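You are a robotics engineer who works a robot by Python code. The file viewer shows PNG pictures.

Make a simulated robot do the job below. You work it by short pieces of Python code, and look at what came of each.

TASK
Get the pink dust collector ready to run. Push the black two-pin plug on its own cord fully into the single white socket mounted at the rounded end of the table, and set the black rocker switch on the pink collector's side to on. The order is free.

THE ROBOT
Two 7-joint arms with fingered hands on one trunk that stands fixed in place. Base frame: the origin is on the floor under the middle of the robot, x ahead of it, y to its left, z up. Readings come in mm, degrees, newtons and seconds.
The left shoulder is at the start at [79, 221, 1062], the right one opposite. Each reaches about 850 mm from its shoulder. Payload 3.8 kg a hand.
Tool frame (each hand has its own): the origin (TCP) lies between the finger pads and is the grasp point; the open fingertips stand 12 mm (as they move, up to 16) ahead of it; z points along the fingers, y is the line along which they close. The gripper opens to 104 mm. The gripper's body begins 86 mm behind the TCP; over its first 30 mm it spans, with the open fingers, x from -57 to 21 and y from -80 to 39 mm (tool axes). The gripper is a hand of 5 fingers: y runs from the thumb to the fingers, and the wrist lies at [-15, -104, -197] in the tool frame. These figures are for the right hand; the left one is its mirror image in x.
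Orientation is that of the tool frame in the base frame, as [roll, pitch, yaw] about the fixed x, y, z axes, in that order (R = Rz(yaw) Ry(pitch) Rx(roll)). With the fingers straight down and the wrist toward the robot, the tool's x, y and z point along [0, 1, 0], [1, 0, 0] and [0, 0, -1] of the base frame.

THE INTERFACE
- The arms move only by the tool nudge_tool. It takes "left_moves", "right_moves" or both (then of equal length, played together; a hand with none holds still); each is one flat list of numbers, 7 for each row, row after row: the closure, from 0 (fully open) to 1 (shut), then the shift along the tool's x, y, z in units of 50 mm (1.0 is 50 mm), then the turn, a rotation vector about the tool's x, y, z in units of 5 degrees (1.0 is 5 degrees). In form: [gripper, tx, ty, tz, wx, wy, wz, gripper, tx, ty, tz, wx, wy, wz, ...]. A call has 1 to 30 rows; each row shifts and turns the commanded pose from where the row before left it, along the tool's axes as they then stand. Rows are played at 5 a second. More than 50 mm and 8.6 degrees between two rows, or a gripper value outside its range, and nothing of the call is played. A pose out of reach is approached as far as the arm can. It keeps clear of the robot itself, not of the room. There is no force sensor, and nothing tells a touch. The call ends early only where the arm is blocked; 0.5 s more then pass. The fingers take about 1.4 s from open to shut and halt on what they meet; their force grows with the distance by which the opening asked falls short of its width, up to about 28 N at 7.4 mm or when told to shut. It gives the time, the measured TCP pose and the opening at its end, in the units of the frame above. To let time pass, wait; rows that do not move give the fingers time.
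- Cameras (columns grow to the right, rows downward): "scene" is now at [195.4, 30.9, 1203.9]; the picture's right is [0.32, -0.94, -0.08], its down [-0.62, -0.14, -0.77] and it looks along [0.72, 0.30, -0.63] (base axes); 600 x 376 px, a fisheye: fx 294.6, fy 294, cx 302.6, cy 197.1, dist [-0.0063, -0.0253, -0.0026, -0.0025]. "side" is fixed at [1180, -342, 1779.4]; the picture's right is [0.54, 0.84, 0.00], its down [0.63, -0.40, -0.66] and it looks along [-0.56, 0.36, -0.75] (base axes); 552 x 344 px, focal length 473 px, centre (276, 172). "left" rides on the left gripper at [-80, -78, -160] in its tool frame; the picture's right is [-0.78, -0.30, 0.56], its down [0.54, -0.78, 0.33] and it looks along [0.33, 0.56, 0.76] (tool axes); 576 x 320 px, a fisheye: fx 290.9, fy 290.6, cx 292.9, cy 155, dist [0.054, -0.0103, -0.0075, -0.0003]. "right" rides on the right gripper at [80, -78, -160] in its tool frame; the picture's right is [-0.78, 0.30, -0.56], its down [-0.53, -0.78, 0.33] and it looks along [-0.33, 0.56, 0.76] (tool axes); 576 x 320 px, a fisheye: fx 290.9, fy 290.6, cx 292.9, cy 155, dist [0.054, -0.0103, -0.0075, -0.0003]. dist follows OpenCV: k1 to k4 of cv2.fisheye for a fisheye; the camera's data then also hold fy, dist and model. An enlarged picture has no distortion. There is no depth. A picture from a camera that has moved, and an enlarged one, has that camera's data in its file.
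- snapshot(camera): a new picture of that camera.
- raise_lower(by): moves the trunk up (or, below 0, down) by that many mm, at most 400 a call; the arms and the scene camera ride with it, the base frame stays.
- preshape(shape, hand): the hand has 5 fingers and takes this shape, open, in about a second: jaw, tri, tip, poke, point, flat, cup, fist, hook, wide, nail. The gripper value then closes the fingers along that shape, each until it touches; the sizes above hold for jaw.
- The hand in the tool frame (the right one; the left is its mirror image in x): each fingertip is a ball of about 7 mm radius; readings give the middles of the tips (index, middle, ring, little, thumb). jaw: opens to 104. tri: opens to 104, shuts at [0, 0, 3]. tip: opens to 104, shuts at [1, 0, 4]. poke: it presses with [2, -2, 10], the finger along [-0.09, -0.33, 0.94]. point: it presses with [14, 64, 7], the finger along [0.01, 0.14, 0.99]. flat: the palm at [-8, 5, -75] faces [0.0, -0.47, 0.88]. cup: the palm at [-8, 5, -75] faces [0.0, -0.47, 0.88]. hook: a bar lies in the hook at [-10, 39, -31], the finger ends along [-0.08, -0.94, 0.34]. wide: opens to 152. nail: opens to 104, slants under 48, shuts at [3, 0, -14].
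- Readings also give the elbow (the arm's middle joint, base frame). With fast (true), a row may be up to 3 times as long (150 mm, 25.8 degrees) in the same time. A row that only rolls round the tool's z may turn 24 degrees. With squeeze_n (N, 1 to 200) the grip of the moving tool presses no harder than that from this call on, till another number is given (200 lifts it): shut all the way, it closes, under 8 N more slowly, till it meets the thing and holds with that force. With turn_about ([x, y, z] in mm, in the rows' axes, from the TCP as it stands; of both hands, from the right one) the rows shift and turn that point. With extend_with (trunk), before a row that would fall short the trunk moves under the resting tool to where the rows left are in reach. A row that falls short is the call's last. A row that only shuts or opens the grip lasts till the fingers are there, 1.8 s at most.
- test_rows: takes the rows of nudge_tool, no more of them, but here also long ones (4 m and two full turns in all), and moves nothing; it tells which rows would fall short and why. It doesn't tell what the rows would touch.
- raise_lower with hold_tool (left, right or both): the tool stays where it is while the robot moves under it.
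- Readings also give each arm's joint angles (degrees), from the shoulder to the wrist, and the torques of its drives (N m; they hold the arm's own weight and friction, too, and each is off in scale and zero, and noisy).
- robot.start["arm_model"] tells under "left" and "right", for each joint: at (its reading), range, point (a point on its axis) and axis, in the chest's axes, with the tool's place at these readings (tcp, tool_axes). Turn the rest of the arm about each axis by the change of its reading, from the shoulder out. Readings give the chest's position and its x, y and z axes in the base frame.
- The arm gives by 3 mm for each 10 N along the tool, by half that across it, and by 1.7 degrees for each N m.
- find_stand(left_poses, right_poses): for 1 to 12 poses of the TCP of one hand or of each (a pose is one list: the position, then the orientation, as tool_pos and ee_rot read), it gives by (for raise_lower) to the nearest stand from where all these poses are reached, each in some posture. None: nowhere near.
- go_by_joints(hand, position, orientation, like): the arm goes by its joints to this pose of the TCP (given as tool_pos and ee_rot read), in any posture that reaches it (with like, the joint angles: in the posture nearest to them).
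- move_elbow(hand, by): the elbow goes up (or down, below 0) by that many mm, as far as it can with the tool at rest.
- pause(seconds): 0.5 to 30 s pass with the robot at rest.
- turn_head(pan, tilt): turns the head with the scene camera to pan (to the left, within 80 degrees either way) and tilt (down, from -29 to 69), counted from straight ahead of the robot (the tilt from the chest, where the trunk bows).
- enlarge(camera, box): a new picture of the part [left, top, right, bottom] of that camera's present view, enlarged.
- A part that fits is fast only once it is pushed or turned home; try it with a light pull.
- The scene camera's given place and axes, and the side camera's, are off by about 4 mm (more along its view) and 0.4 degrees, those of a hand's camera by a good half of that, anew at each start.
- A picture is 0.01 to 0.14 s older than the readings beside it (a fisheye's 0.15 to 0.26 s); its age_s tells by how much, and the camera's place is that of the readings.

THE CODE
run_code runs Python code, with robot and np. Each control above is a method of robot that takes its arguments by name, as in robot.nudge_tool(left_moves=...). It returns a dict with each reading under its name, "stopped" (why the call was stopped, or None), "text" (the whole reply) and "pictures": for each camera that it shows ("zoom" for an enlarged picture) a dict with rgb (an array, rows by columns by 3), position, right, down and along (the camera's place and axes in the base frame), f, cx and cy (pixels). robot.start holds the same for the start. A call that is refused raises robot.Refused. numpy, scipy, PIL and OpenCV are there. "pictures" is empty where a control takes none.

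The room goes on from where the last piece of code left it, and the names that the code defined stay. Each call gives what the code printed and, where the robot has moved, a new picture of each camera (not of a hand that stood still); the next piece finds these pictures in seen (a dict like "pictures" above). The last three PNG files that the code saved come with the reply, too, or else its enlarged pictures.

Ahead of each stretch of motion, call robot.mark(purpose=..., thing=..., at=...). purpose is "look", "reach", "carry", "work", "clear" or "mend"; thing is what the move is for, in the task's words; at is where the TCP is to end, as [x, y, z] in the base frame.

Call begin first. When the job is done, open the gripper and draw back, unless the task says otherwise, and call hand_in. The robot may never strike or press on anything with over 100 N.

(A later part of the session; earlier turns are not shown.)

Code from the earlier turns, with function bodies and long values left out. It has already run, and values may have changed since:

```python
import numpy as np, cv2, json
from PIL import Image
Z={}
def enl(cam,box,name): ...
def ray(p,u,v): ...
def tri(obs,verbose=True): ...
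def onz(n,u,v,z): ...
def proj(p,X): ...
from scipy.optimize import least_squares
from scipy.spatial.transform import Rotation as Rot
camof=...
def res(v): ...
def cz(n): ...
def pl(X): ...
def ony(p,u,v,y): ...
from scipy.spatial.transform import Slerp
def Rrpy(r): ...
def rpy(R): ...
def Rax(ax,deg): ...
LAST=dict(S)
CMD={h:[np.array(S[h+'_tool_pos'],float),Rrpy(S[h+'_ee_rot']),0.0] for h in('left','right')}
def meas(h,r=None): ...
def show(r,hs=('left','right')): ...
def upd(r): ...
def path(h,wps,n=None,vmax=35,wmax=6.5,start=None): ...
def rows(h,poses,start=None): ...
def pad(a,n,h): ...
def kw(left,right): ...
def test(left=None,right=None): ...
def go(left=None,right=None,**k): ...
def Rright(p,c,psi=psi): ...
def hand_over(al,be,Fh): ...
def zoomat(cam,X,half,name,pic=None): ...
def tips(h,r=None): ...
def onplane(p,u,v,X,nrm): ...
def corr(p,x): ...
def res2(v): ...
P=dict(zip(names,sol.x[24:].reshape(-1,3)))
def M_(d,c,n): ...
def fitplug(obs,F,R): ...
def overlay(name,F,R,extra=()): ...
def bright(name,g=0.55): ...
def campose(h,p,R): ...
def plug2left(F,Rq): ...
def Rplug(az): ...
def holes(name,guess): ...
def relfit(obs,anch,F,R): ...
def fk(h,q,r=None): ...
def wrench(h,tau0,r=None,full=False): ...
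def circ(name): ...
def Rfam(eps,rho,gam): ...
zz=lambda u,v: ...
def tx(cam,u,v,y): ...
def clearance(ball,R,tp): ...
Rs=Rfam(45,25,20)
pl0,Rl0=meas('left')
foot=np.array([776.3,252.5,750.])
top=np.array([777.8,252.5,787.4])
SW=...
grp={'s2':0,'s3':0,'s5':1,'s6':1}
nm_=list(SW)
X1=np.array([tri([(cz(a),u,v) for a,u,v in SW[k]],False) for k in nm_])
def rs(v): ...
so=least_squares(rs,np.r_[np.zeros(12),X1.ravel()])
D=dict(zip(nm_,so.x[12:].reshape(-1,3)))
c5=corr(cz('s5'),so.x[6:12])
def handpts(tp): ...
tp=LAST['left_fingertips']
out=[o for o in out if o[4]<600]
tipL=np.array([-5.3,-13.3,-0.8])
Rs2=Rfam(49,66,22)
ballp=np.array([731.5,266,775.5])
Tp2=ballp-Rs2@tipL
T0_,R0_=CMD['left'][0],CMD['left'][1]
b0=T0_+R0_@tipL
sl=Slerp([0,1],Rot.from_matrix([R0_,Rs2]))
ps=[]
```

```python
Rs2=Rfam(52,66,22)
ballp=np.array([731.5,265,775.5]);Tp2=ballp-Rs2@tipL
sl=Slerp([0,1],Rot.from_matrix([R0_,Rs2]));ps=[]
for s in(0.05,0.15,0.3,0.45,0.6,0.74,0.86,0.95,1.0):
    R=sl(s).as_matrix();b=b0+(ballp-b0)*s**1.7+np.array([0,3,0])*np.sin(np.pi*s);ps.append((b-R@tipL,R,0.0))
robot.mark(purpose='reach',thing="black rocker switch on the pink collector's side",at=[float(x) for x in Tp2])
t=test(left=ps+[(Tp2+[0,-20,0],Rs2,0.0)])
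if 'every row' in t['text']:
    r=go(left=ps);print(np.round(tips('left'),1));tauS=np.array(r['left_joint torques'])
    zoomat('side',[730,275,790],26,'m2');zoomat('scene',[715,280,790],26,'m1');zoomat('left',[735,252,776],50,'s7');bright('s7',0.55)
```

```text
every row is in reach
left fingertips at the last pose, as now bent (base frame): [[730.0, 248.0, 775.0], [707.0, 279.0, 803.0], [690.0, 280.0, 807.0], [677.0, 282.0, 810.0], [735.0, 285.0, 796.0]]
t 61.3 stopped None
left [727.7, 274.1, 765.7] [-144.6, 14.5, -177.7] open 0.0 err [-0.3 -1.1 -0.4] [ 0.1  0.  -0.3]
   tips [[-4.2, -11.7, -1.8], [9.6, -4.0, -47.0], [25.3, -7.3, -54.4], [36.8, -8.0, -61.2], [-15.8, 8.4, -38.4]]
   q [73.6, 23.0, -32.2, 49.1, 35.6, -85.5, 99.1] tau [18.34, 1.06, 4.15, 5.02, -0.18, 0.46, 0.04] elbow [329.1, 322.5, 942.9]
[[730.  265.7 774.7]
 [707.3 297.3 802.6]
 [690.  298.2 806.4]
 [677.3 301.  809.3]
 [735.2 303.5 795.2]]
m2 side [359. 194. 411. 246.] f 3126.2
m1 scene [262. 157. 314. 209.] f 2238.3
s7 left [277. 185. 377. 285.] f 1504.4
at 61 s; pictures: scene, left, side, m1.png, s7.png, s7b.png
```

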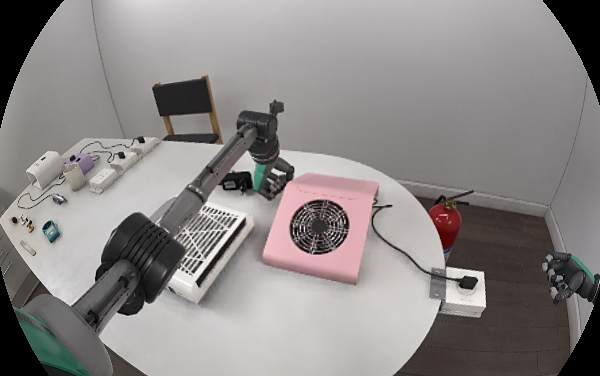

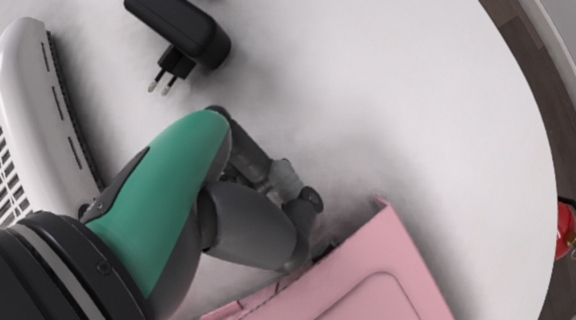

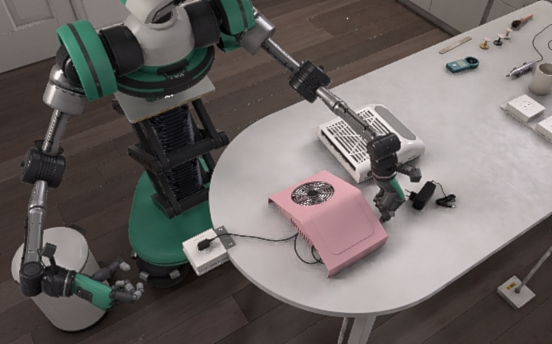

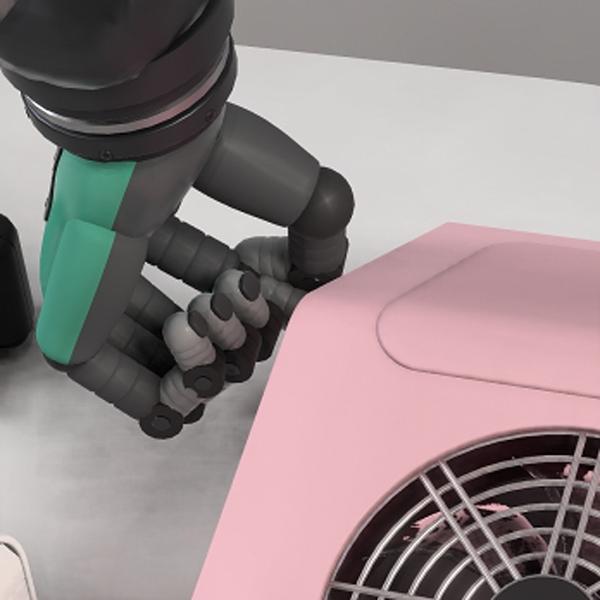

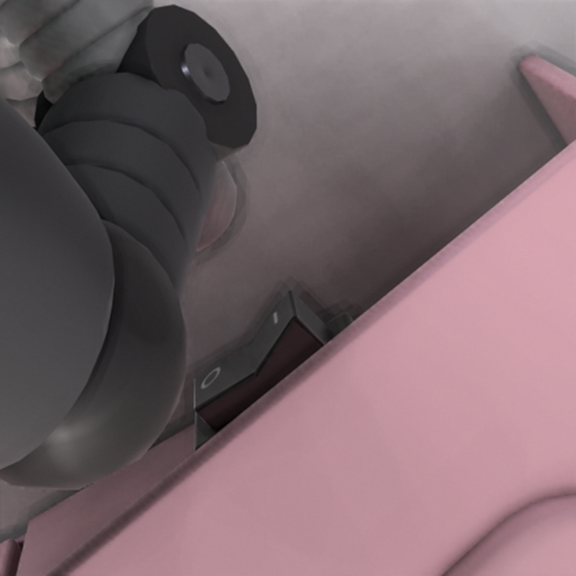

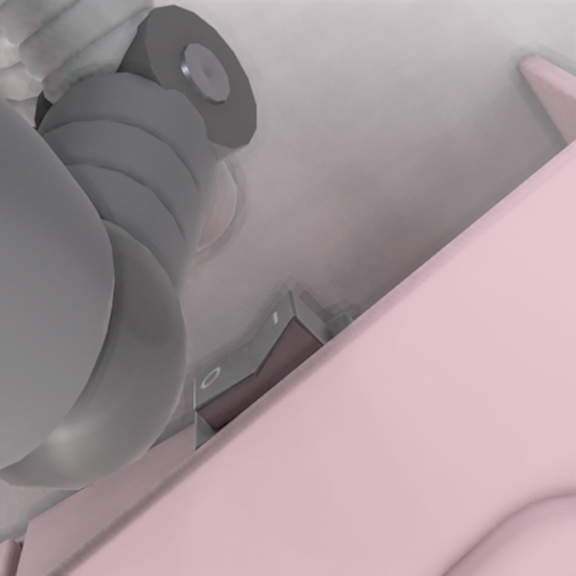

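```python
pl0,Rl0=meas('left')
for k,uv in dict(Itop=(295,316),Ibot=(290,291),Mtop=(257,374),Otop=(197,411),Obot=(196,378),Omark=(210.5,377.5),Imark=(276,317),foot=(517,62)).items():
    SW[k]=[o for o in SW[k] if o[0]!='s7']+[('s7',*uv)]
grp['s7']=2
def rs(v):
    X=v[18:].reshape(-1,3);r=[]
    for k,x in zip(nm_,X):
        for im,u,w in SW[k]:
            c=corr(cz(im),v[6*grp[im]:6*grp[im]+6]) if im in grp else cz(im)
            r+=list((proj(c,x)-[u,w])/(1.5 if im in grp else 3))
    for i in(0,1,2):r+=list(v[6*i:6*i+3]/1.5)+list(v[6*i+3:6*i+6]/0.2)
    D=dict(zip(nm_,X));r+=[(D['foot'][2]-750)/0.5,(D['foot'][1]-D['top'][1])/0.5]
    return np.array(r)
so=least_squares(rs,np.r_[np.zeros(18),X1.ravel()],loss='soft_l1');D=dict(zip(nm_,so.x[18:].reshape(-1,3)));print(np.round(so.x[:18],2))
for k in nm_:print(k,np.round(D[k],1))
c7=corr(cz('s7'),so.x[12:18])
print('ball by pose',pl0+Rl0@tipL,proj(c7,pl0+Rl0@tipL))
for z in(773,775,777):print(np.round(onz(c7,196,206,z),1))
print(proj(c7,[733,247,774]),proj(c7,[733,254,775]))
bright('m2',0.7)
```

```text
[ 0.55  0.53 -0.45 -0.03  0.13  0.08  0.52  1.14  1.71 -0.11 -0.07 -0.1
 -0.88  0.26 -0.56 -0.03  0.01  0.07]
Itop [734.1 247.1 777.4]
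Ibot [734.  247.1 768.1]
Mtop [726.5 243.7 777.6]
Otop [717.9 243.6 777.7]
Obot [717.8 243.6 767.9]
Omark [720.5 244.5 772.9]
Imark [731.4 246.7 772.6]
foot [774.5 252.6 750. ]
top [778.  252.2 787.5]
ball by pose [731.15290209 263.852541   775.11738027] [200.1233638  205.10513214]
[730.3 263.5 773. ]
[730.6 264.  775. ]
[731.  264.5 777. ]
[286.5599243  312.19599632] [256.23855256 266.0285379 ]
at 61 s; pictures: m2b.png
```

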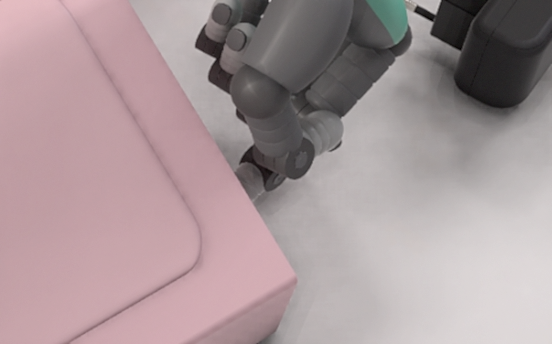

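```python
c1_=CMD['left'][0].copy()
robot.mark(purpose='work',thing="black rocker switch on the pink collector's side",at=[float(x) for x in c1_+[1.3,-17,-0.9]])
ps=[(c1_+[1.3*min(1,d/8),-d,-0.9*min(1,d/8)],Rs2,0.0) for d in(3,7,10.5,13,15,17)]
r=go(left=ps);print(np.round(tips('left'),1));print(wrench('left',tauS))
zoomat('side',[730,265,790],26,'m2');zoomat('scene',P['hub'],30,'k2');zoomat('left',[735,252,776],50,'s8');bright('s8',0.55)
```

```text
t 63.0 stopped None
left [729.1, 260.6, 765.4] [-144.7, 14.6, -177.6] open 0.0 err [-0.2  2.4  0.2] [ 0.2 -0.1 -0.2]
   tips [[-3.9, -9.5, -1.2], [9.6, -4.0, -47.0], [25.3, -7.3, -54.4], [36.8, -8.0, -61.2], [-15.8, 8.4, -38.4]]
   q [73.6, 21.5, -32.6, 49.0, 34.8, -85.5, 100.4] tau [17.19, -0.23, 4.22, 5.18, 0.37, 0.34, 0.01] elbow [329.0, 313.4, 949.3]
[[731.5 253.6 772.6]
 [708.6 283.7 802.3]
 [691.3 284.5 806.1]
 [678.6 287.3 808.9]
 [736.5 290.  795. ]]
(array([-0.6, -2.1, -0.9]), array([-0.37,  0.24,  0.46, -0.02,  0.08,  0.01,  0.03]))
m2 side [356. 195. 408. 247.] f 3126.2
k2 scene [290. 194. 350. 254.] f 2238.3
s8 left [261. 170. 361. 270.] f 1560.8
at 63 s; pictures: scene, left, side, k2.png, s8.png, s8b.png
```

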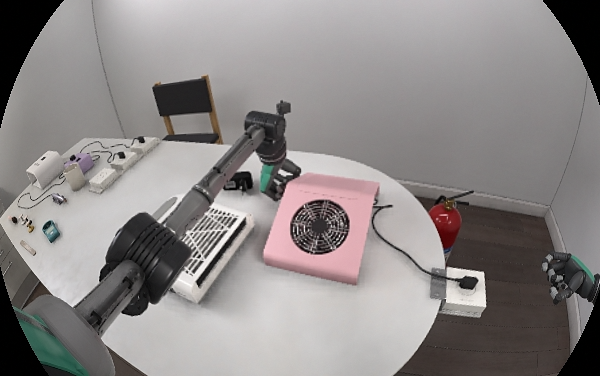

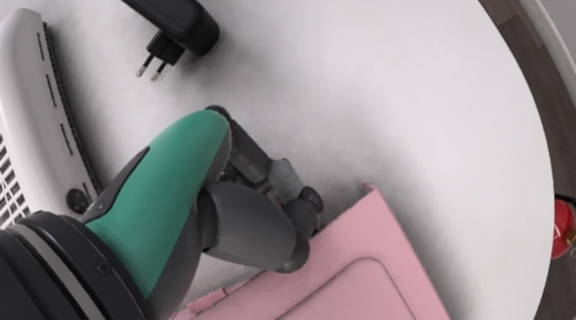

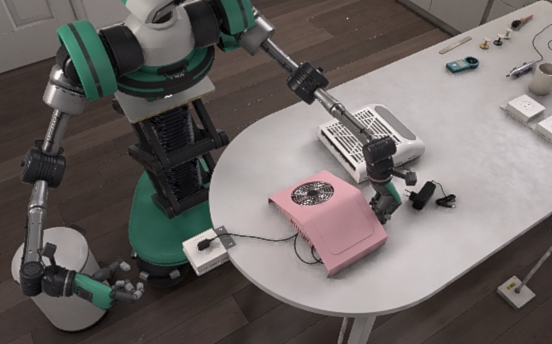

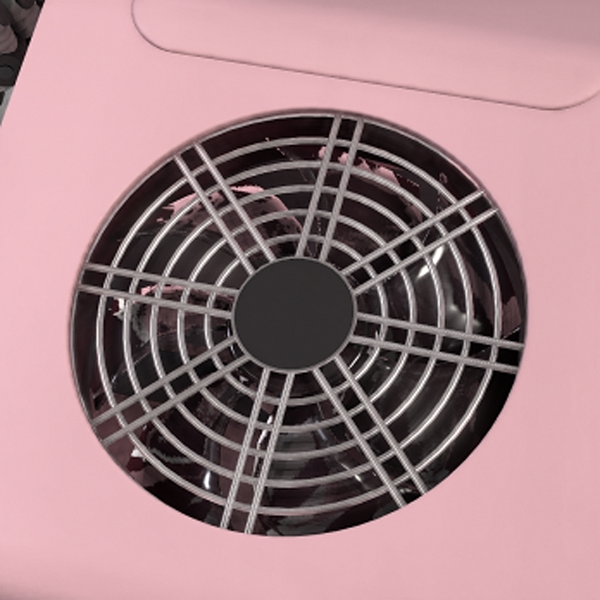

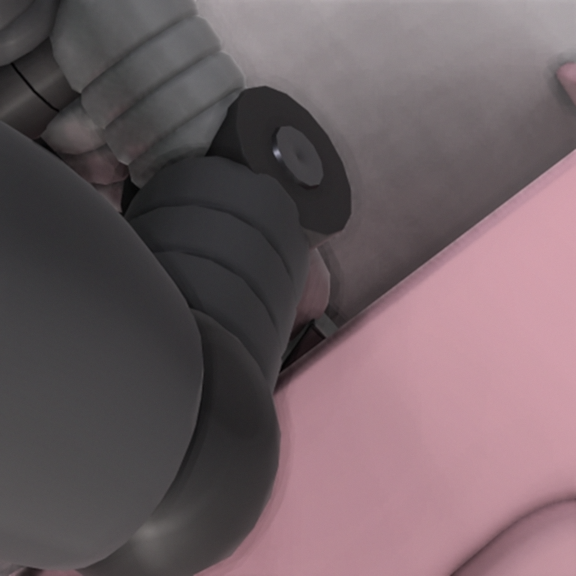

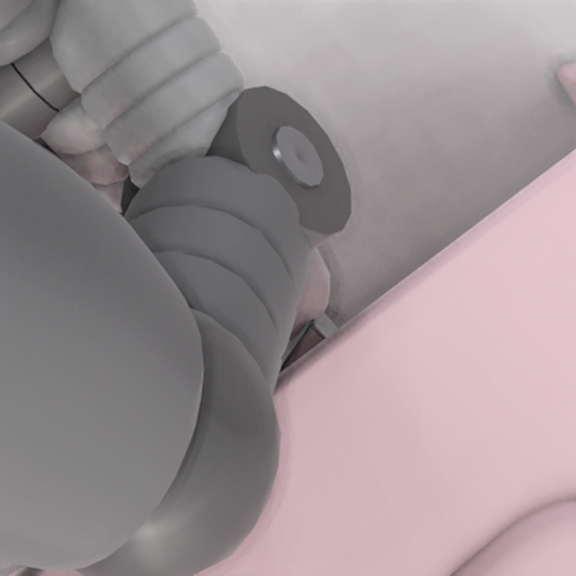

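```python
print(proj(cz('s8'),D['foot']),proj(cz('s8'),D['Itop']),proj(cz('s8'),D['Mtop']))
c1_=CMD['left'][0].copy()
ps=[(c1_+[0.5*d/5,-d,0.6*d/5],Rs2,0.0) for d in(2,4,5)]
r=go(left=ps);print(np.round(tips('left'),1));print(wrench('left',tauS))
zoomat('side',[740,255,790],26,'m2');zoomat('scene',P['hub'],30,'k3');zoomat('left',[740,252,776],50,'s9');bright('s9',0.55)
print(proj(cz('s9'),D['foot']),proj(cz('s9'),D['Itop']),proj(cz('s9'),D['Mtop']),proj(cz('m2'),D['top']))
Image.fromarray(Z['m2']['rgb']).save('m2.png');Image.fromarray(Z['k3']['rgb']).save('k3.png')
```

```text
[539.00657682  71.46386922] [294.95679326 327.24320215] [254.51754768 386.44971168]
t 64.3 stopped None
left [730.9, 255.3, 764.3] [-144.6, 14.5, -177.6] open 0.0 err [ 1.1  2.1 -1.5] [ 0.1  0.  -0.2]
   tips [[-3.0, -5.5, 0.4], [9.6, -4.0, -47.0], [25.3, -7.3, -54.4], [36.8, -8.0, -61.2], [-13.8, -0.3, -35.7]]
   q [73.6, 21.1, -32.7, 49.3, 34.6, -85.7, 100.9] tau [17.8, 0.64, 4.38, 4.49, 0.24, 0.34, -0.05] elbow [330.8, 312.6, 943.6]
[[733.3 250.7 767.8]
 [710.4 278.4 801.2]
 [693.2 279.3 805. ]
 [680.5 282.1 807.9]
 [736.1 276.  796.1]]
(array([-0.8, -1.1, -0.6]), array([ 0.08,  0.35,  0.5 , -0.53,  0.16,  0.05, -0.04]))
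m2 side [355. 200. 407. 252.] f 3126.2
k3 scene [290. 194. 350. 254.] f 2238.3
s9 left [262. 157. 362. 257.] f 1585.8
[511.59656448  96.28709965] [260.87695432 349.97226532] [220.0265756  410.04468586] [325.36117026 242.68460642]
at 64 s; pictures: scene, left, side, s9b.png, m2.png, k3.png
```

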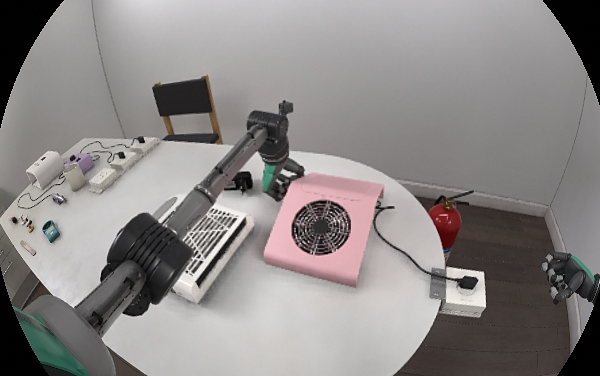

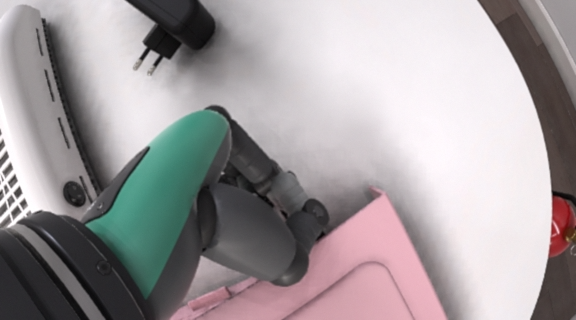

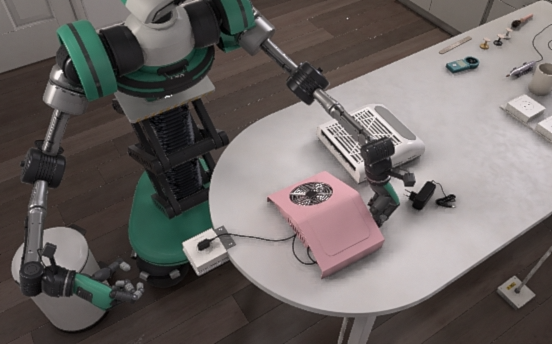

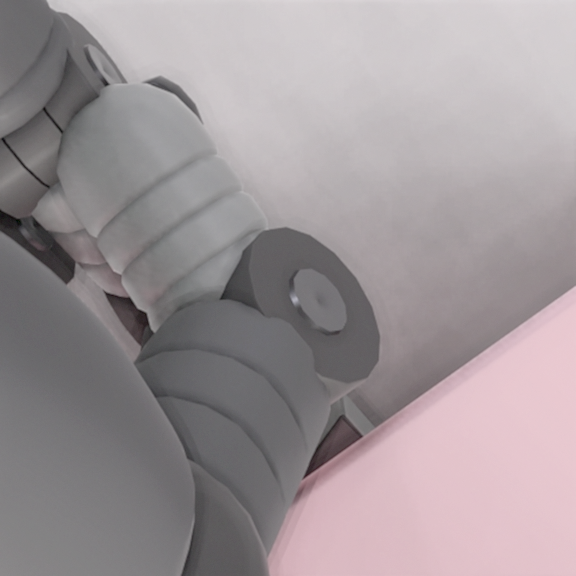

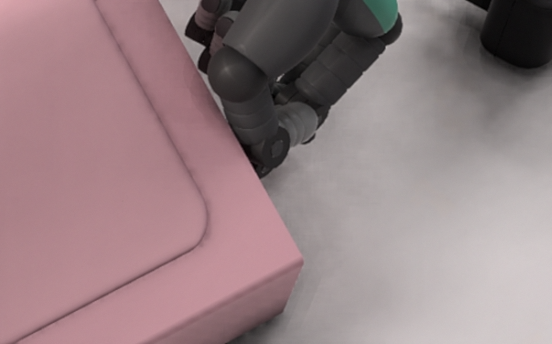

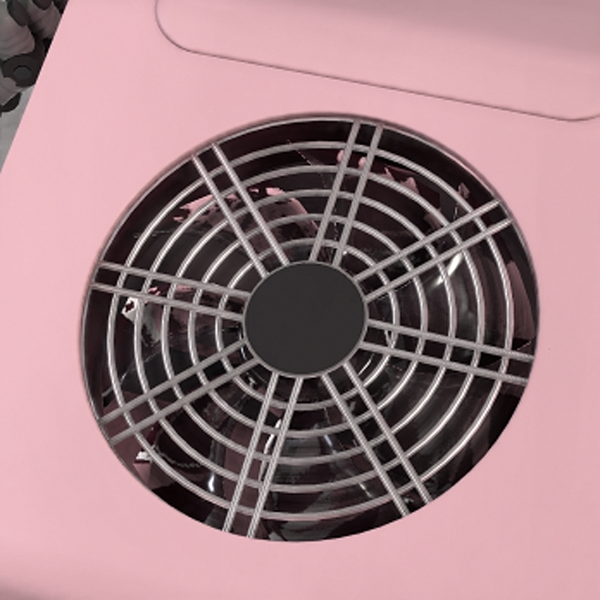

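```python
enl('side',[255,160,395,290],'n1');camof['n1']='side'
enl('scene',[250,160,400,300],'n2');camof['n2']='scene'
Image.fromarray(seen['right']['rgb'] if 'right' in seen else robot.snapshot(camera='right')['pictures']['right']['rgb']).save('z.png')
```

```text
n1 (344, 552, 3) {'position': array([1180. , -342. , 1779.4]), 'right': array([0.537 , 0.8436, 0.    ]), 'down': array([ 0.6323, -0.4025, -0.662 ]), 'along': array([-0.5584,  0.3555, -0.7495]), 'f': 1250.5, 'cx': 146.3, 'cy': 31.8, 'age_s': 0.112}
n2 (600, 600, 3) {'position': array([ 195. ,   31. , 1204.8]), 'right': array([ 0.3215, -0.9435, -0.0801]), 'down': array([-0.6148, -0.1437, -0.7755]), 'along': array([ 0.7202,  0.2985, -0.6263]), 'f': 1093.7, 'cx': 206.1, 'cy': 163.3, 'age_s': 0.19}
at 64 s; pictures: n1.png, n2.png, z.png
```

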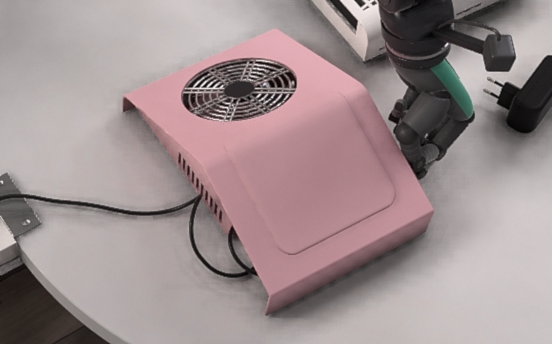

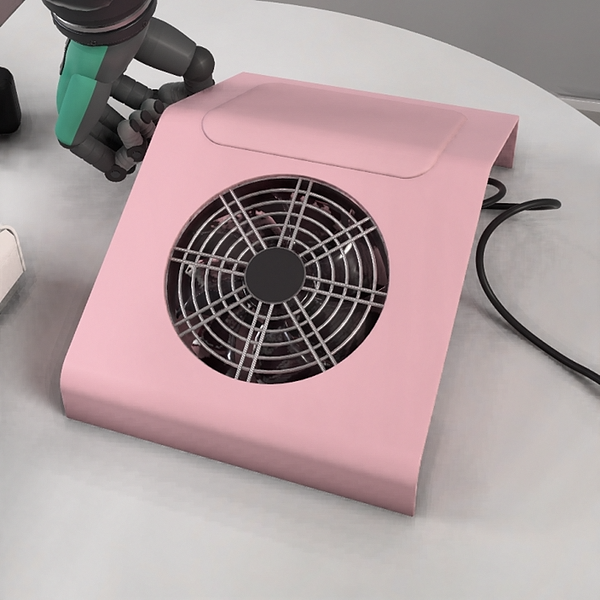

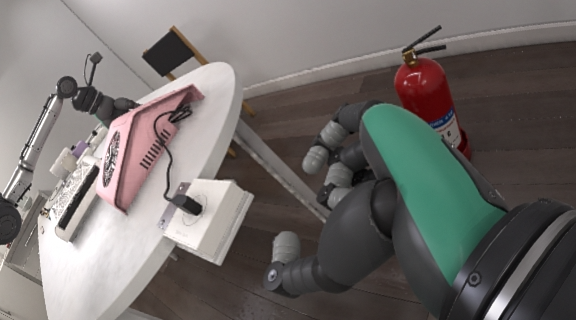

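```python
def fitcol(obs):
    def r_(v):
        R=Rax([0,0,1],v[2]);return np.concatenate([proj(cz(im),R@(P[k]-P['hub'])+P['hub']+[v[0],v[1],0])-[u,w] for im,k,u,w in obs])
    s=least_squares(r_,[0,0,-1.]);print(np.round(s.x,2),np.round(s.fun,1));R=Rax([0,0,1],s.x[2]);t=np.array([s.x[0],s.x[1],0])
    return (lambda X:R@(np.array(X,float)-P['hub'])+P['hub']+t),R
Tc,Rc=fitcol([('n1','cRT',270,294),('n2','cRT',519,116),('n1','cLT',433,211),('n2','cLT',243,72),('n1','cFR',124,111),('n2','cFR',414,516),('n1','hub',239,89),('n2','hub',275,276)])
print({k:np.round(Tc(D[k]),1).tolist() for k in('Itop','Imark','Mtop','top')})
ridge=Tc([656,105,843]);print(ridge)
Rst=Rc@Rax([1,0,0],8)@Rrpy([180,0,90]);print(np.round(Rst,2))
Tst=Tc([656,105,843])+Rst[:,2]*(-4)   # first touch expected near here
Rr0=CMD['right'][1];sl=Slerp([0,1],Rot.from_matrix([Rr0,Rst]))
pr_=path('right',[(np.array([570,-255,860.]),sl(0.3).as_matrix(),0.5),(np.array([620,-60,905.]),sl(0.75).as_matrix(),0.45),(Tst+[-3,-25,42],Rst,0.45),(Tst+[0,0,14],Rst,0.45)],n=18)
c1_=CMD['left'][0].copy()
pl_=path('left',[(c1_+[-2,20,7],Rs2,0.0)],n=5)
test(left=pl_,right=pr_);print(np.abs(np.array(rows('right',pr_)).reshape(-1,7)).max(0))
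```

```text
[-1.36 -3.63 -2.71] [ 0.8 -0.8  0.1  0.2  1.6 -0.5  1.2  1.4 -1.3  0.7 -0.4  0.4  0.5  0.3
  0.2 -0.5]
{'Itop': [736.6, 236.0, 777.4], 'Imark': [733.9, 235.7, 772.6], 'Mtop': [728.9, 233.0, 777.6], 'top': [780.8, 239.0, 787.5]}
[651.93840027  97.76456838 843.        ]
[[ 0.05  1.    0.01]
 [ 0.99 -0.05  0.14]
 [ 0.14  0.   -0.99]]
every row is in reach
left fingertips at the last pose, as now bent (base frame): [[730.0, 274.0, 769.0], [707.0, 297.0, 810.0], [690.0, 298.0, 814.0], [677.0, 300.0, 816.0], [726.0, 295.0, 808.0]]
right fingertips at the last pose, as now bent (base frame): [[681.0, 94.0, 874.0], [648.0, 81.0, 906.0], [644.0, 64.0, 912.0], [642.0, 52.0, 917.0], [622.0, 96.0, 876.0]]
[0.56302853 0.57057366 0.17147353 0.35006409 0.14668072 1.09965138
 0.12229991]
at 64 s; pictures: scene, side
```

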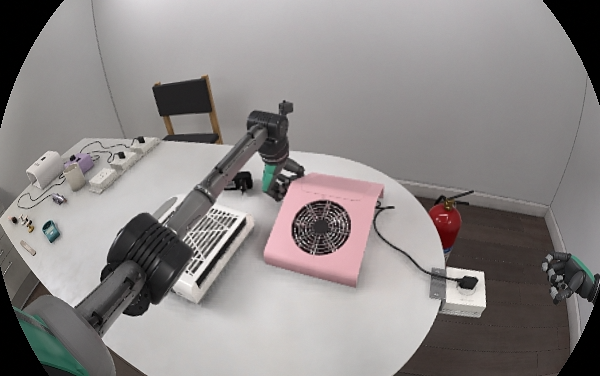

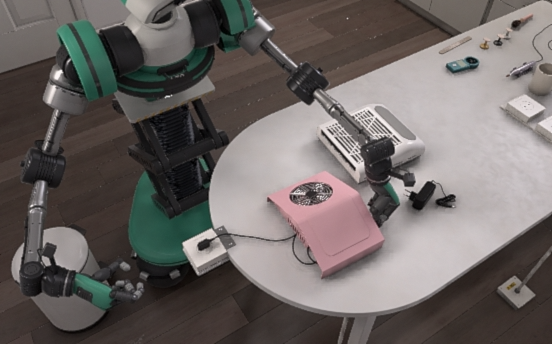

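```python
robot.mark(purpose='mend',thing='pink dust collector',at=[float(x) for x in Tst])
r=go(left=pl_,right=pr_);print(np.round(tips('left'),1));print(np.round(tips('right'),1));tauR=np.array(r['right_joint torques'])
zoomat('side',[730,265,790],28,'m2');zoomat('scene',[715,280,790],28,'m1');zoomat('left',[738,245,776],55,'s9');bright('s9',0.55)
Image.fromarray(Z['m2']['rgb']).save('m2.png');Image.fromarray(Z['m1']['rgb']).save('m1.png')
```

```text
t 68.5 stopped None
left [727.1, 275.2, 772.8] [-144.5, 14.4, -177.2] open 0.0 err [-0.7  2.   0. ] [0.  0.1 0.1]
   tips [[-4.0, -0.2, 3.3], [9.6, -4.0, -47.0], [25.3, -7.3, -54.4], [36.8, -8.0, -61.2], [-5.7, -2.9, -41.0]]
   q [74.5, 23.9, -34.2, 49.8, 37.5, -86.0, 100.4] tau [18.31, 1.49, 4.72, 4.34, -0.09, 0.43, 0.09] elbow [329.4, 322.2, 949.0]
right [650.8, 96.0, 861.9] [179.9, -7.8, 87.5] open 56.2 err [-1.1 -1.2  0.9] [-0.2 -0.1  0.2]
   tips [[0.2, 35.3, -5.9], [-8.9, -2.8, -47.3], [-26.0, -6.2, -55.1], [-36.0, -7.8, -61.4], [1.5, -36.8, -9.4]]
   q [81.3, -0.3, -57.9, 69.6, 27.6, -83.4, 59.4] tau [15.34, -2.37, 5.72, 3.75, -0.58, 0.65, -0.16] elbow [356.0, -193.6, 962.5]
[[731.7 273.3 771.3]
 [706.6 298.3 809.7]
 [689.3 299.  813.5]
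 [676.6 301.8 816.4]
 [722.9 296.5 808.2]]
[[686.   93.9 867.8]
 [647.3  80.9 907.5]
 [643.1  63.1 913. ]
 [641.   52.4 917.8]
 [614.   97.8 871.4]]
m2 side [354. 193. 410. 249.] f 2902.9
m1 scene [260. 155. 316. 211.] f 2238.3
s9 left [279. 182. 389. 292.] f 1347.2
at 68 s; pictures: scene, right, left, side, s9b.png, m2.png, m1.png
```

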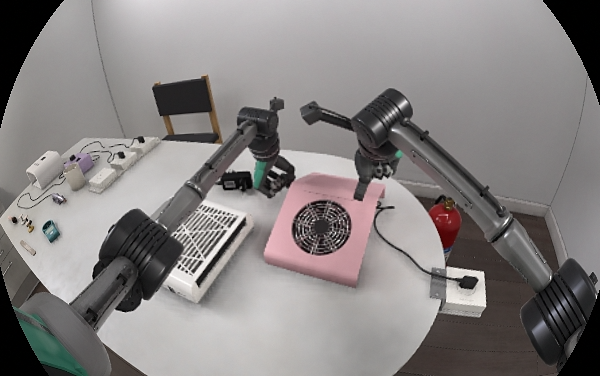

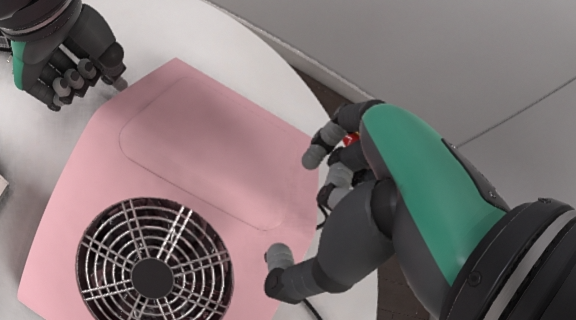

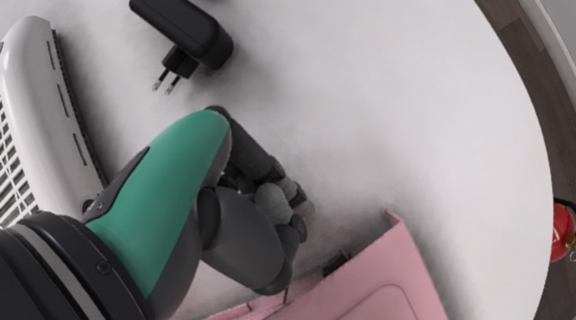

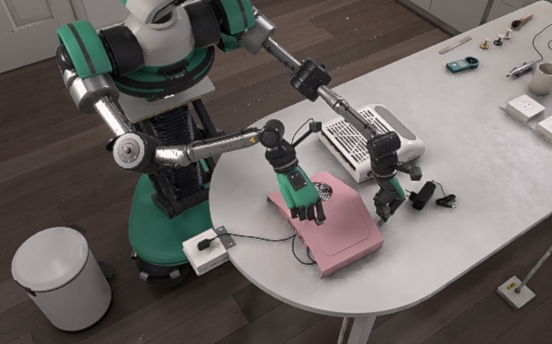

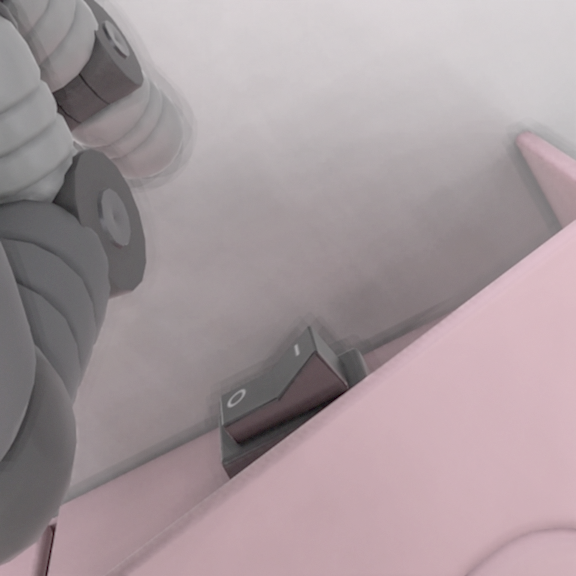

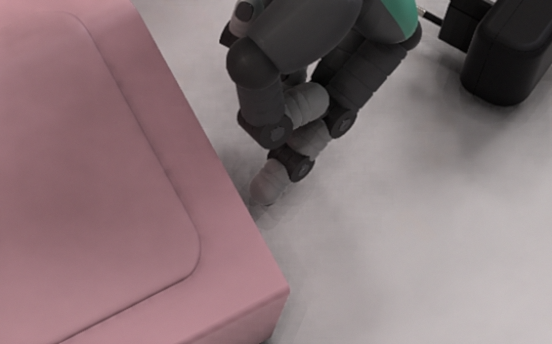

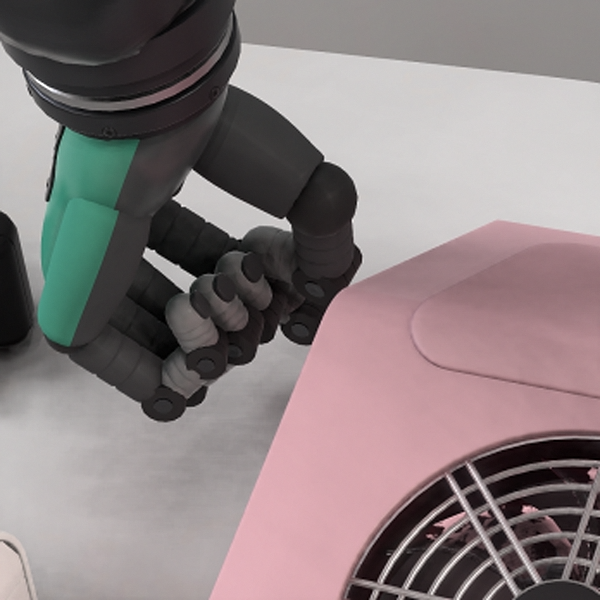

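```python
pl0,Rl0=meas('left')
zoomat('right',[715,285,800],48,'r1');bright('r1',0.6)
for nm,o in dict(index=[('s9',140,135),('m2',265,190)],thumbIP=[('s9',114,217),('m2',277,134)],thumbMCP=[('m1',326,195),('m2',253,66)],idxDIP=[('s9',116,40),('m2',302,167)],litPIP=[('m1',162,406)],).items():
    if len(o)>1:
        X=tri([(cz(a),u,v) for a,u,v in o]);print(nm,np.round(Rl0.T@(X-pl0),1))
for nm,im,(u,v),xx in(('litPIP','m1',(162,406),50.),('litDIP','m1',(206,362),46.),('ringDIP','m1',(236,350),35.),('ringPIP','m1',(196,398),36.),('idxPIP','m2',(342,124),-14.),('idxDIP','m1',(300,328),4.),('thumbIP','m1',(314,288),-2.)):
    X=onplane(cz(im),u,v,pl0+Rl0[:,0]*xx,Rl0[:,0]);print(nm,np.round(Rl0.T@(X-pl0),1))
for k,uv in dict(Itop=(316,351),Ibot=(310,326),Mtop=(279,398),Otop=(223,428),Obot=(221,396),Omark=(236,398),Imark=(297,350),foot=(516,137)).items():
    print(k,np.round(Tc(D[k]),1),np.round(onz(cz('s9'),*uv,D[k][2]),1))
```

```text
r1 right [ 51.  24. 147. 120.] f 959.3
[731.1 269.8 772.2] [0.6, 0.6]
index [-3.4 -3.7  4.5]
[728.9 269.9 809.4] [0.6, 0.6]
thumbIP [-10.6 -24.8 -25.4]
[710.8 265.6 839.4] [0.3, 0.3]
thumbMCP [ -0.4 -47.  -50.8]
[736.1 284.1 783.4] [1.3, 1.3]
idxDIP [-11.7   2.3 -11.4]
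litPIP [ 50.   19.9 -39.5]
litDIP [ 46.   -6.6 -45.6]
ringDIP [ 35.   -6.2 -37.2]
ringPIP [ 36.   24.8 -26.5]
idxPIP [-14.    9.5 -34.5]
idxDIP [  4.    3.7 -12.1]
thumbIP [ -2.   -8.9 -20.2]
Itop [736.6 236.  777.4] [737.6 232.7 777.4]
Ibot [736.5 236.1 768.1] [737.6 232.7 768.1]
Mtop [728.9 233.  777.6] [729.8 229.7 777.6]
Otop [720.3 233.3 777.7] [720.8 229.9 777.7]
Obot [720.2 233.2 767.9] [721.  230.2 767.9]
Omark [723.  234.  772.9] [723.7 230.8 772.9]
Imark [733.9 235.7 772.6] [734.8 232.3 772.6]
foot [777.2 239.6 750. ] [778.7 235.8 750. ]
at 68 s; pictures: r1.png, r1b.png
```

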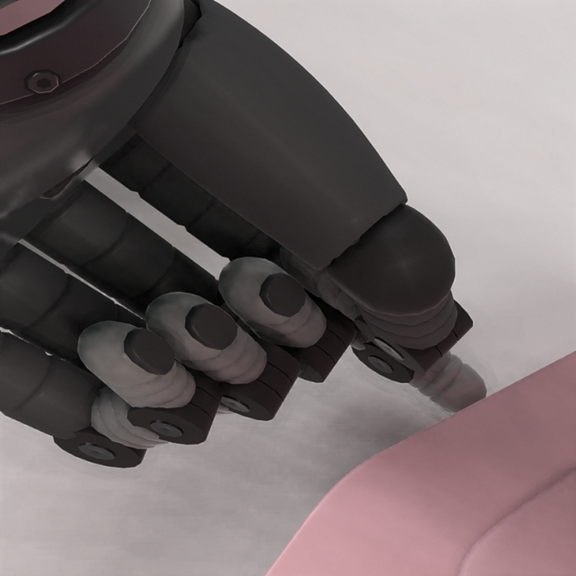

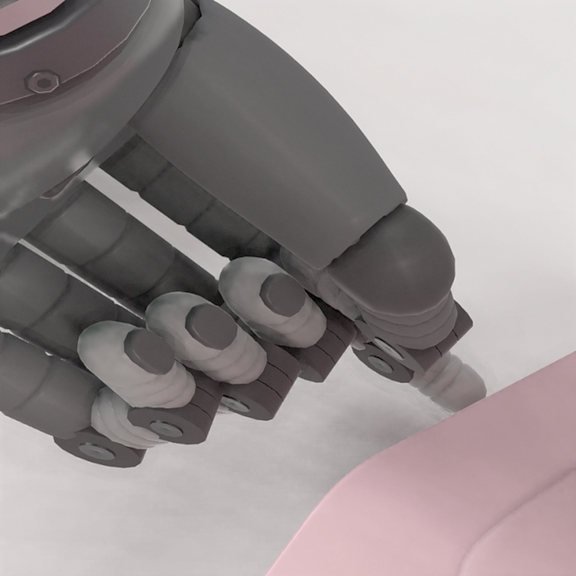

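```python
tipL=np.array([-3.7,-1.8,3.9])
HP=[(np.array(p,float),r_) for p,r_ in[((9.6,-4,-47),9),((25.3,-7.3,-54.4),9),((36.8,-8,-61),9),((-5.7,-2.9,-41),9),
 ((-7,-24.8,-25),9.5),((3,-24.8,-23),9.5),((-1,-36,-38),10),((-0.4,-47,-51),11.5),((-3,-50,-85),18),((-4,3,-12),10),((-6,10,-34),11),
 ((43,20,-40),10.5),((29,25,-27),10.5),((11,29,-27),10.5),((10,-2,-27),10),((28,-6,-36),10),((40,-6,-45),10),((45,20,-85),13),((28,27,-76),13),((-8,30,-76),13),((40,-10,-100),18),((35,-45,-120),22),((0,10,-90),22),((15,-104,-197),45),((0,-75,-150),38),((-80,-78,-160),30)]]
xs=np.linspace(504,778,140);roof=np.c_[xs,np.interp(xs,[504,520,650,668,778],[765,783,841,840,788])-1.5]
def clear2(ball,R):
    T=ball-R@tipL;out={}
    o0=Tc([0,0,0])
    for p,r_ in HP:
        X=T+R@p;Y=Rc.T@(X-o0)
        def box(lo,hi):return np.linalg.norm(np.maximum(0,np.maximum(np.array(lo)-X,X-np.array(hi))))-r_
        droof=np.hypot(np.min(np.linalg.norm(roof-Y[[0,2]],axis=1)),max(0,Y[1]-252.3))-r_-1.5
        for k,d in(('table',X[2]-750-r_),('adapter',box([675,385,750],[760,490,795])),('white',box([370,311,750],[597,555,812])),('roof',droof)):
            if k not in out or d<out[k][0]:out[k]=(round(float(d),1),p.tolist())
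    return T,out
bend=Tc([732,250.,773.3]);out=[]
for e in range(30,60,2):
    for ro in range(0,70,5):
        for g in range(-10,35,5):
            R=Rfam(e,ro,g);T,o=clear2(bend,R)
            wr=np.linalg.norm(T+R@[15,-104,-197]-[79,221,1062]);ang=np.degrees(Rot.from_matrix(R@Rs2.T).magnitude())
            out.append((min(v[0] for v in o.values()),e,ro,g,round(wr),round(ang),o))
out=[o for o in out if o[4]<605];out.sort(key=lambda o:-o[0]+0.04*o[5])
for o in out[:10]:print(o)
print(clear2(bend,Rs2))
```

```text
(11.5, 46, 0, 20, 546, 68, {'table': (11.9, [43.0, 20.0, -40.0]), 'adapter': (35.3, [45.0, 20.0, -85.0]), 'white': (38.2, [0.0, -75.0, -150.0]), 'roof': (11.5, [-4.0, 3.0, -12.0])})
(11.0, 46, 0, 25, 535, 64, {'table': (11.9, [43.0, 20.0, -40.0]), 'adapter': (36.8, [45.0, 20.0, -85.0]), 'white': (33.6, [35.0, -45.0, -120.0]), 'roof': (11.0, [-3.0, -50.0, -85.0])})
(11.0, 48, 0, 20, 545, 68, {'table': (13.9, [29.0, 25.0, -27.0]), 'adapter': (37.0, [45.0, 20.0, -85.0]), 'white': (42.2, [0.0, -75.0, -150.0]), 'roof': (11.0, [-4.0, 3.0, -12.0])})
(11.1, 46, 0, 15, 558, 72, {'table': (11.9, [43.0, 20.0, -40.0]), 'adapter': (34.6, [45.0, 20.0, -85.0]), 'white': (41.5, [0.0, -75.0, -150.0]), 'roof': (11.1, [-4.0, 3.0, -12.0])})
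(10.7, 46, 5, 15, 556, 67, {'table': (10.7, [43.0, 20.0, -40.0]), 'adapter': (34.3, [45.0, 20.0, -85.0]), 'white': (45.9, [0.0, -75.0, -150.0]), 'roof': (10.7, [-7.0, -24.8, -25.0])})
(10.5, 46, 5, 20, 544, 63, {'table': (10.7, [43.0, 20.0, -40.0]), 'adapter': (35.4, [45.0, 20.0, -85.0]), 'white': (39.9, [35.0, -45.0, -120.0]), 'roof': (10.5, [-7.0, -24.8, -25.0])})
(10.7, 46, 5, 10, 568, 71, {'table': (10.7, [43.0, 20.0, -40.0]), 'adapter': (34.0, [45.0, 20.0, -85.0]), 'white': (49.7, [0.0, -75.0, -150.0]), 'roof': (11.0, [-4.0, 3.0, -12.0])})
(10.5, 50, 0, 20, 544, 68, {'table': (15.5, [29.0, 25.0, -27.0]), 'adapter': (39.0, [45.0, 20.0, -85.0]), 'white': (45.5, [35.0, -45.0, -120.0]), 'roof': (10.5, [-4.0, 3.0, -12.0])})
(10.6, 48, 0, 15, 557, 72, {'table': (13.9, [29.0, 25.0, -27.0]), 'adapter': (36.4, [45.0, 20.0, -85.0]), 'white': (45.2, [0.0, -75.0, -150.0]), 'roof': (10.6, [-4.0, 3.0, -12.0])})
(10.6, 46, 0, 10, 572, 76, {'table': (11.9, [43.0, 20.0, -40.0]), 'adapter': (32.7, [40.0, -10.0, -100.0]), 'white': (45.6, [0.0, -75.0, -150.0]), 'roof': (10.6, [-4.0, 3.0, -12.0])})
(array([730.41943049, 242.54749609, 774.4343347 ]), {'table': (13.9, [29.0, 25.0, -27.0]), 'adapter': (65.0, [-8.0, 30.0, -76.0]), 'white': (60.0, [45.0, 20.0, -85.0]), 'roof': (-9.9, [-7.0, -24.8, -25.0])})
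at 68 s; pictures: none, as the robot has not moved
```

```python
Rs3=Rfam(46,8,18)
ballp=Tc([732,250.,774.])+[0.5,17,1];Tp3=ballp-Rs3@tipL;print(ballp,clear2(bend,Rs3)[1])
T0_,R0_=CMD['left'][0],CMD['left'][1];b0=T0_+R0_@tipL
sl=Slerp([0,1],Rot.from_matrix([R0_,Rs3]));ps=[]
for s in(0.04,0.12,0.24,0.36,0.48,0.6,0.72,0.83,0.92,0.98,1.0):
    R=sl(s).as_matrix();b=b0+(ballp-b0)*s**1.5+np.array([0,0,4])*np.sin(np.pi*s);ps.append((b-R@tipL,R,0.0))
    print(np.round(b),{k:v[0] for k,v in clear2(b,R)[1].items()})
cr=CMD['right'][0].copy()
pr_=[(cr+[6*min(1,d/18),0,-d],Rst,0.45) for d in(3,9,16,22,26,29,32,34,36)]
robot.mark(purpose='mend',thing="black rocker switch on the pink collector's side",at=[float(x) for x in Tp3])
t=test(left=ps,right=pr_)
if 'every row' in t['text']:
    r=go(left=ps,right=pr_);print(np.round(tips('left'),1));print(np.round(tips('right'),1));print('right force',wrench('right',tauR));tauS=np.array(r['left_joint torques'])
    enl('side',[255,160,395,290],'n1');enl('scene',[250,160,400,300],'n2');zoomat('left',[738,238,776],50,'s9');bright('s9',0.55)
    Image.fromarray(Z['n1']['rgb']).save('n1.png');Image.fromarray(Z['n2']['rgb']).save('n2.png')
```

```text
[735.20372317 256.01222792 775.        ] {'table': (9.9, [29.0, 25.0, -27.0]), 'adapter': (35.1, [45.0, 20.0, -85.0]), 'white': (42.5, [35.0, -45.0, -120.0]), 'roof': (9.4, [-7.0, -24.8, -25.0])}
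[732. 270. 772.] {'table': 12.0, 'adapter': 35.8, 'white': 57.9, 'roof': 12.2}
[732. 269. 773.] {'table': 11.8, 'adapter': 33.7, 'white': 56.9, 'roof': 12.2}
[732. 268. 775.] {'table': 11.7, 'adapter': 30.5, 'white': 56.4, 'roof': 12.2}
[733. 267. 776.] {'table': 11.7, 'adapter': 26.5, 'white': 56.8, 'roof': 11.7}
[733. 265. 777.] {'table': 11.6, 'adapter': 23.2, 'white': 53.3, 'roof': 11.8}
[734. 263. 777.] {'table': 11.6, 'adapter': 20.7, 'white': 49.1, 'roof': 12.8}
[734. 261. 777.] {'table': 11.4, 'adapter': 19.0, 'white': 45.9, 'roof': 14.2}
[734. 259. 776.] {'table': 11.4, 'adapter': 18.2, 'white': 44.0, 'roof': 15.1}
[735. 258. 776.] {'table': 11.4, 'adapter': 18.2, 'white': 43.4, 'roof': 16.2}
[735. 256. 775.] {'table': 11.6, 'adapter': 18.6, 'white': 43.5, 'roof': 17.0}
[735. 256. 775.] {'table': 11.6, 'adapter': 18.7, 'white': 43.7, 'roof': 17.2}
every row is in reach
left fingertips at the last pose, as now bent (base frame): [[736.0, 258.0, 775.0], [717.0, 297.0, 803.0], [707.0, 312.0, 798.0], [701.0, 323.0, 794.0], [725.0, 284.0, 809.0]]
right fingertips at the last pose, as now bent (base frame): [[693.0, 93.0, 832.0], [654.0, 81.0, 870.0], [650.0, 64.0, 876.0], [648.0, 52.0, 881.0], [621.0, 98.0, 834.0]]
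t 71.7 stopped None
left [735.2, 261.5, 775.4] [-172.5, 43.6, 119.1] open 0.0 err [ 0.5 -0.2  0.3] [-0.1 -0.2  0.2]
   tips [[-4.0, -0.2, 3.3], [9.6, -4.0, -47.0], [25.3, -7.3, -54.4], [36.8, -8.0, -61.2], [-5.7, -2.9, -41.0]]
   q [55.9, 35.1, -27.4, 66.6, 59.3, -48.1, 42.7] tau [16.14, 3.51, 6.4, 4.93, 0.24, 1.04, 0.05] elbow [263.7, 377.4, 896.0]
right [656.9, 95.9, 835.3] [-179.6, -8.0, 87.4] open 56.5 err [-1.  -1.3 10.3] [0.  0.4 0.2]
   tips [[0.2, 35.3, -5.9], [-8.9, -2.8, -47.3], [-26.0, -6.2, -55.1], [-36.0, -7.8, -61.4], [0.1, -36.5, -7.8]]
   q [79.4, -1.2, -58.5, 66.1, 26.5, -79.5, 58.9] tau [8.0, -1.9, 1.31, 0.02, 0.05, -0.33, -0.42] elbow [350.4, -190.8, 954.7]
[[737.1 256.7 775.8]
 [717.9 297.  802.9]
 [707.8 310.5 797.7]
 [701.6 322.  794.7]
 [725.6 283.8 809. ]]
[[692.2  93.7 840.9]
 [653.7  80.6 880.9]
 [649.6  62.8 886.3]
 [647.5  52.1 891.1]
 [620.4  96.5 843.3]]
right force (array([  1.2,   1.1, -14. ]), array([ 0.49, -1.07, -0.66, -0.13, -0.18, -0.04, -0.12]))
n1 (344, 552, 3) {'position': array([1180. , -342. , 1779.4]), 'right': array([0.537 , 0.8436, 0.    ]), 'down': array([ 0.6323, -0.4025, -0.662 ]), 'along': array([-0.5584,  0.3555, -0.7495]), 'f': 1250.5, 'cx': 146.3, 'cy': 31.8, 'age_s': 0.123}
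n2 (600, 600, 3) {'position': array([ 193. ,   30.5, 1204.7]), 'right': array([ 0.3215, -0.9435, -0.08  ]), 'down': array([-0.6137, -0.1433, -0.7765]), 'along': array([ 0.7211,  0.2987, -0.6251]), 'f': 1093.7, 'cx': 206.1, 'cy': 163.3, 'age_s': 0.167}
s9 left [283. 158. 383. 258.] f 1564.6
at 72 s; pictures: scene, right, left, side, s9b.png, n1.png, n2.png
```

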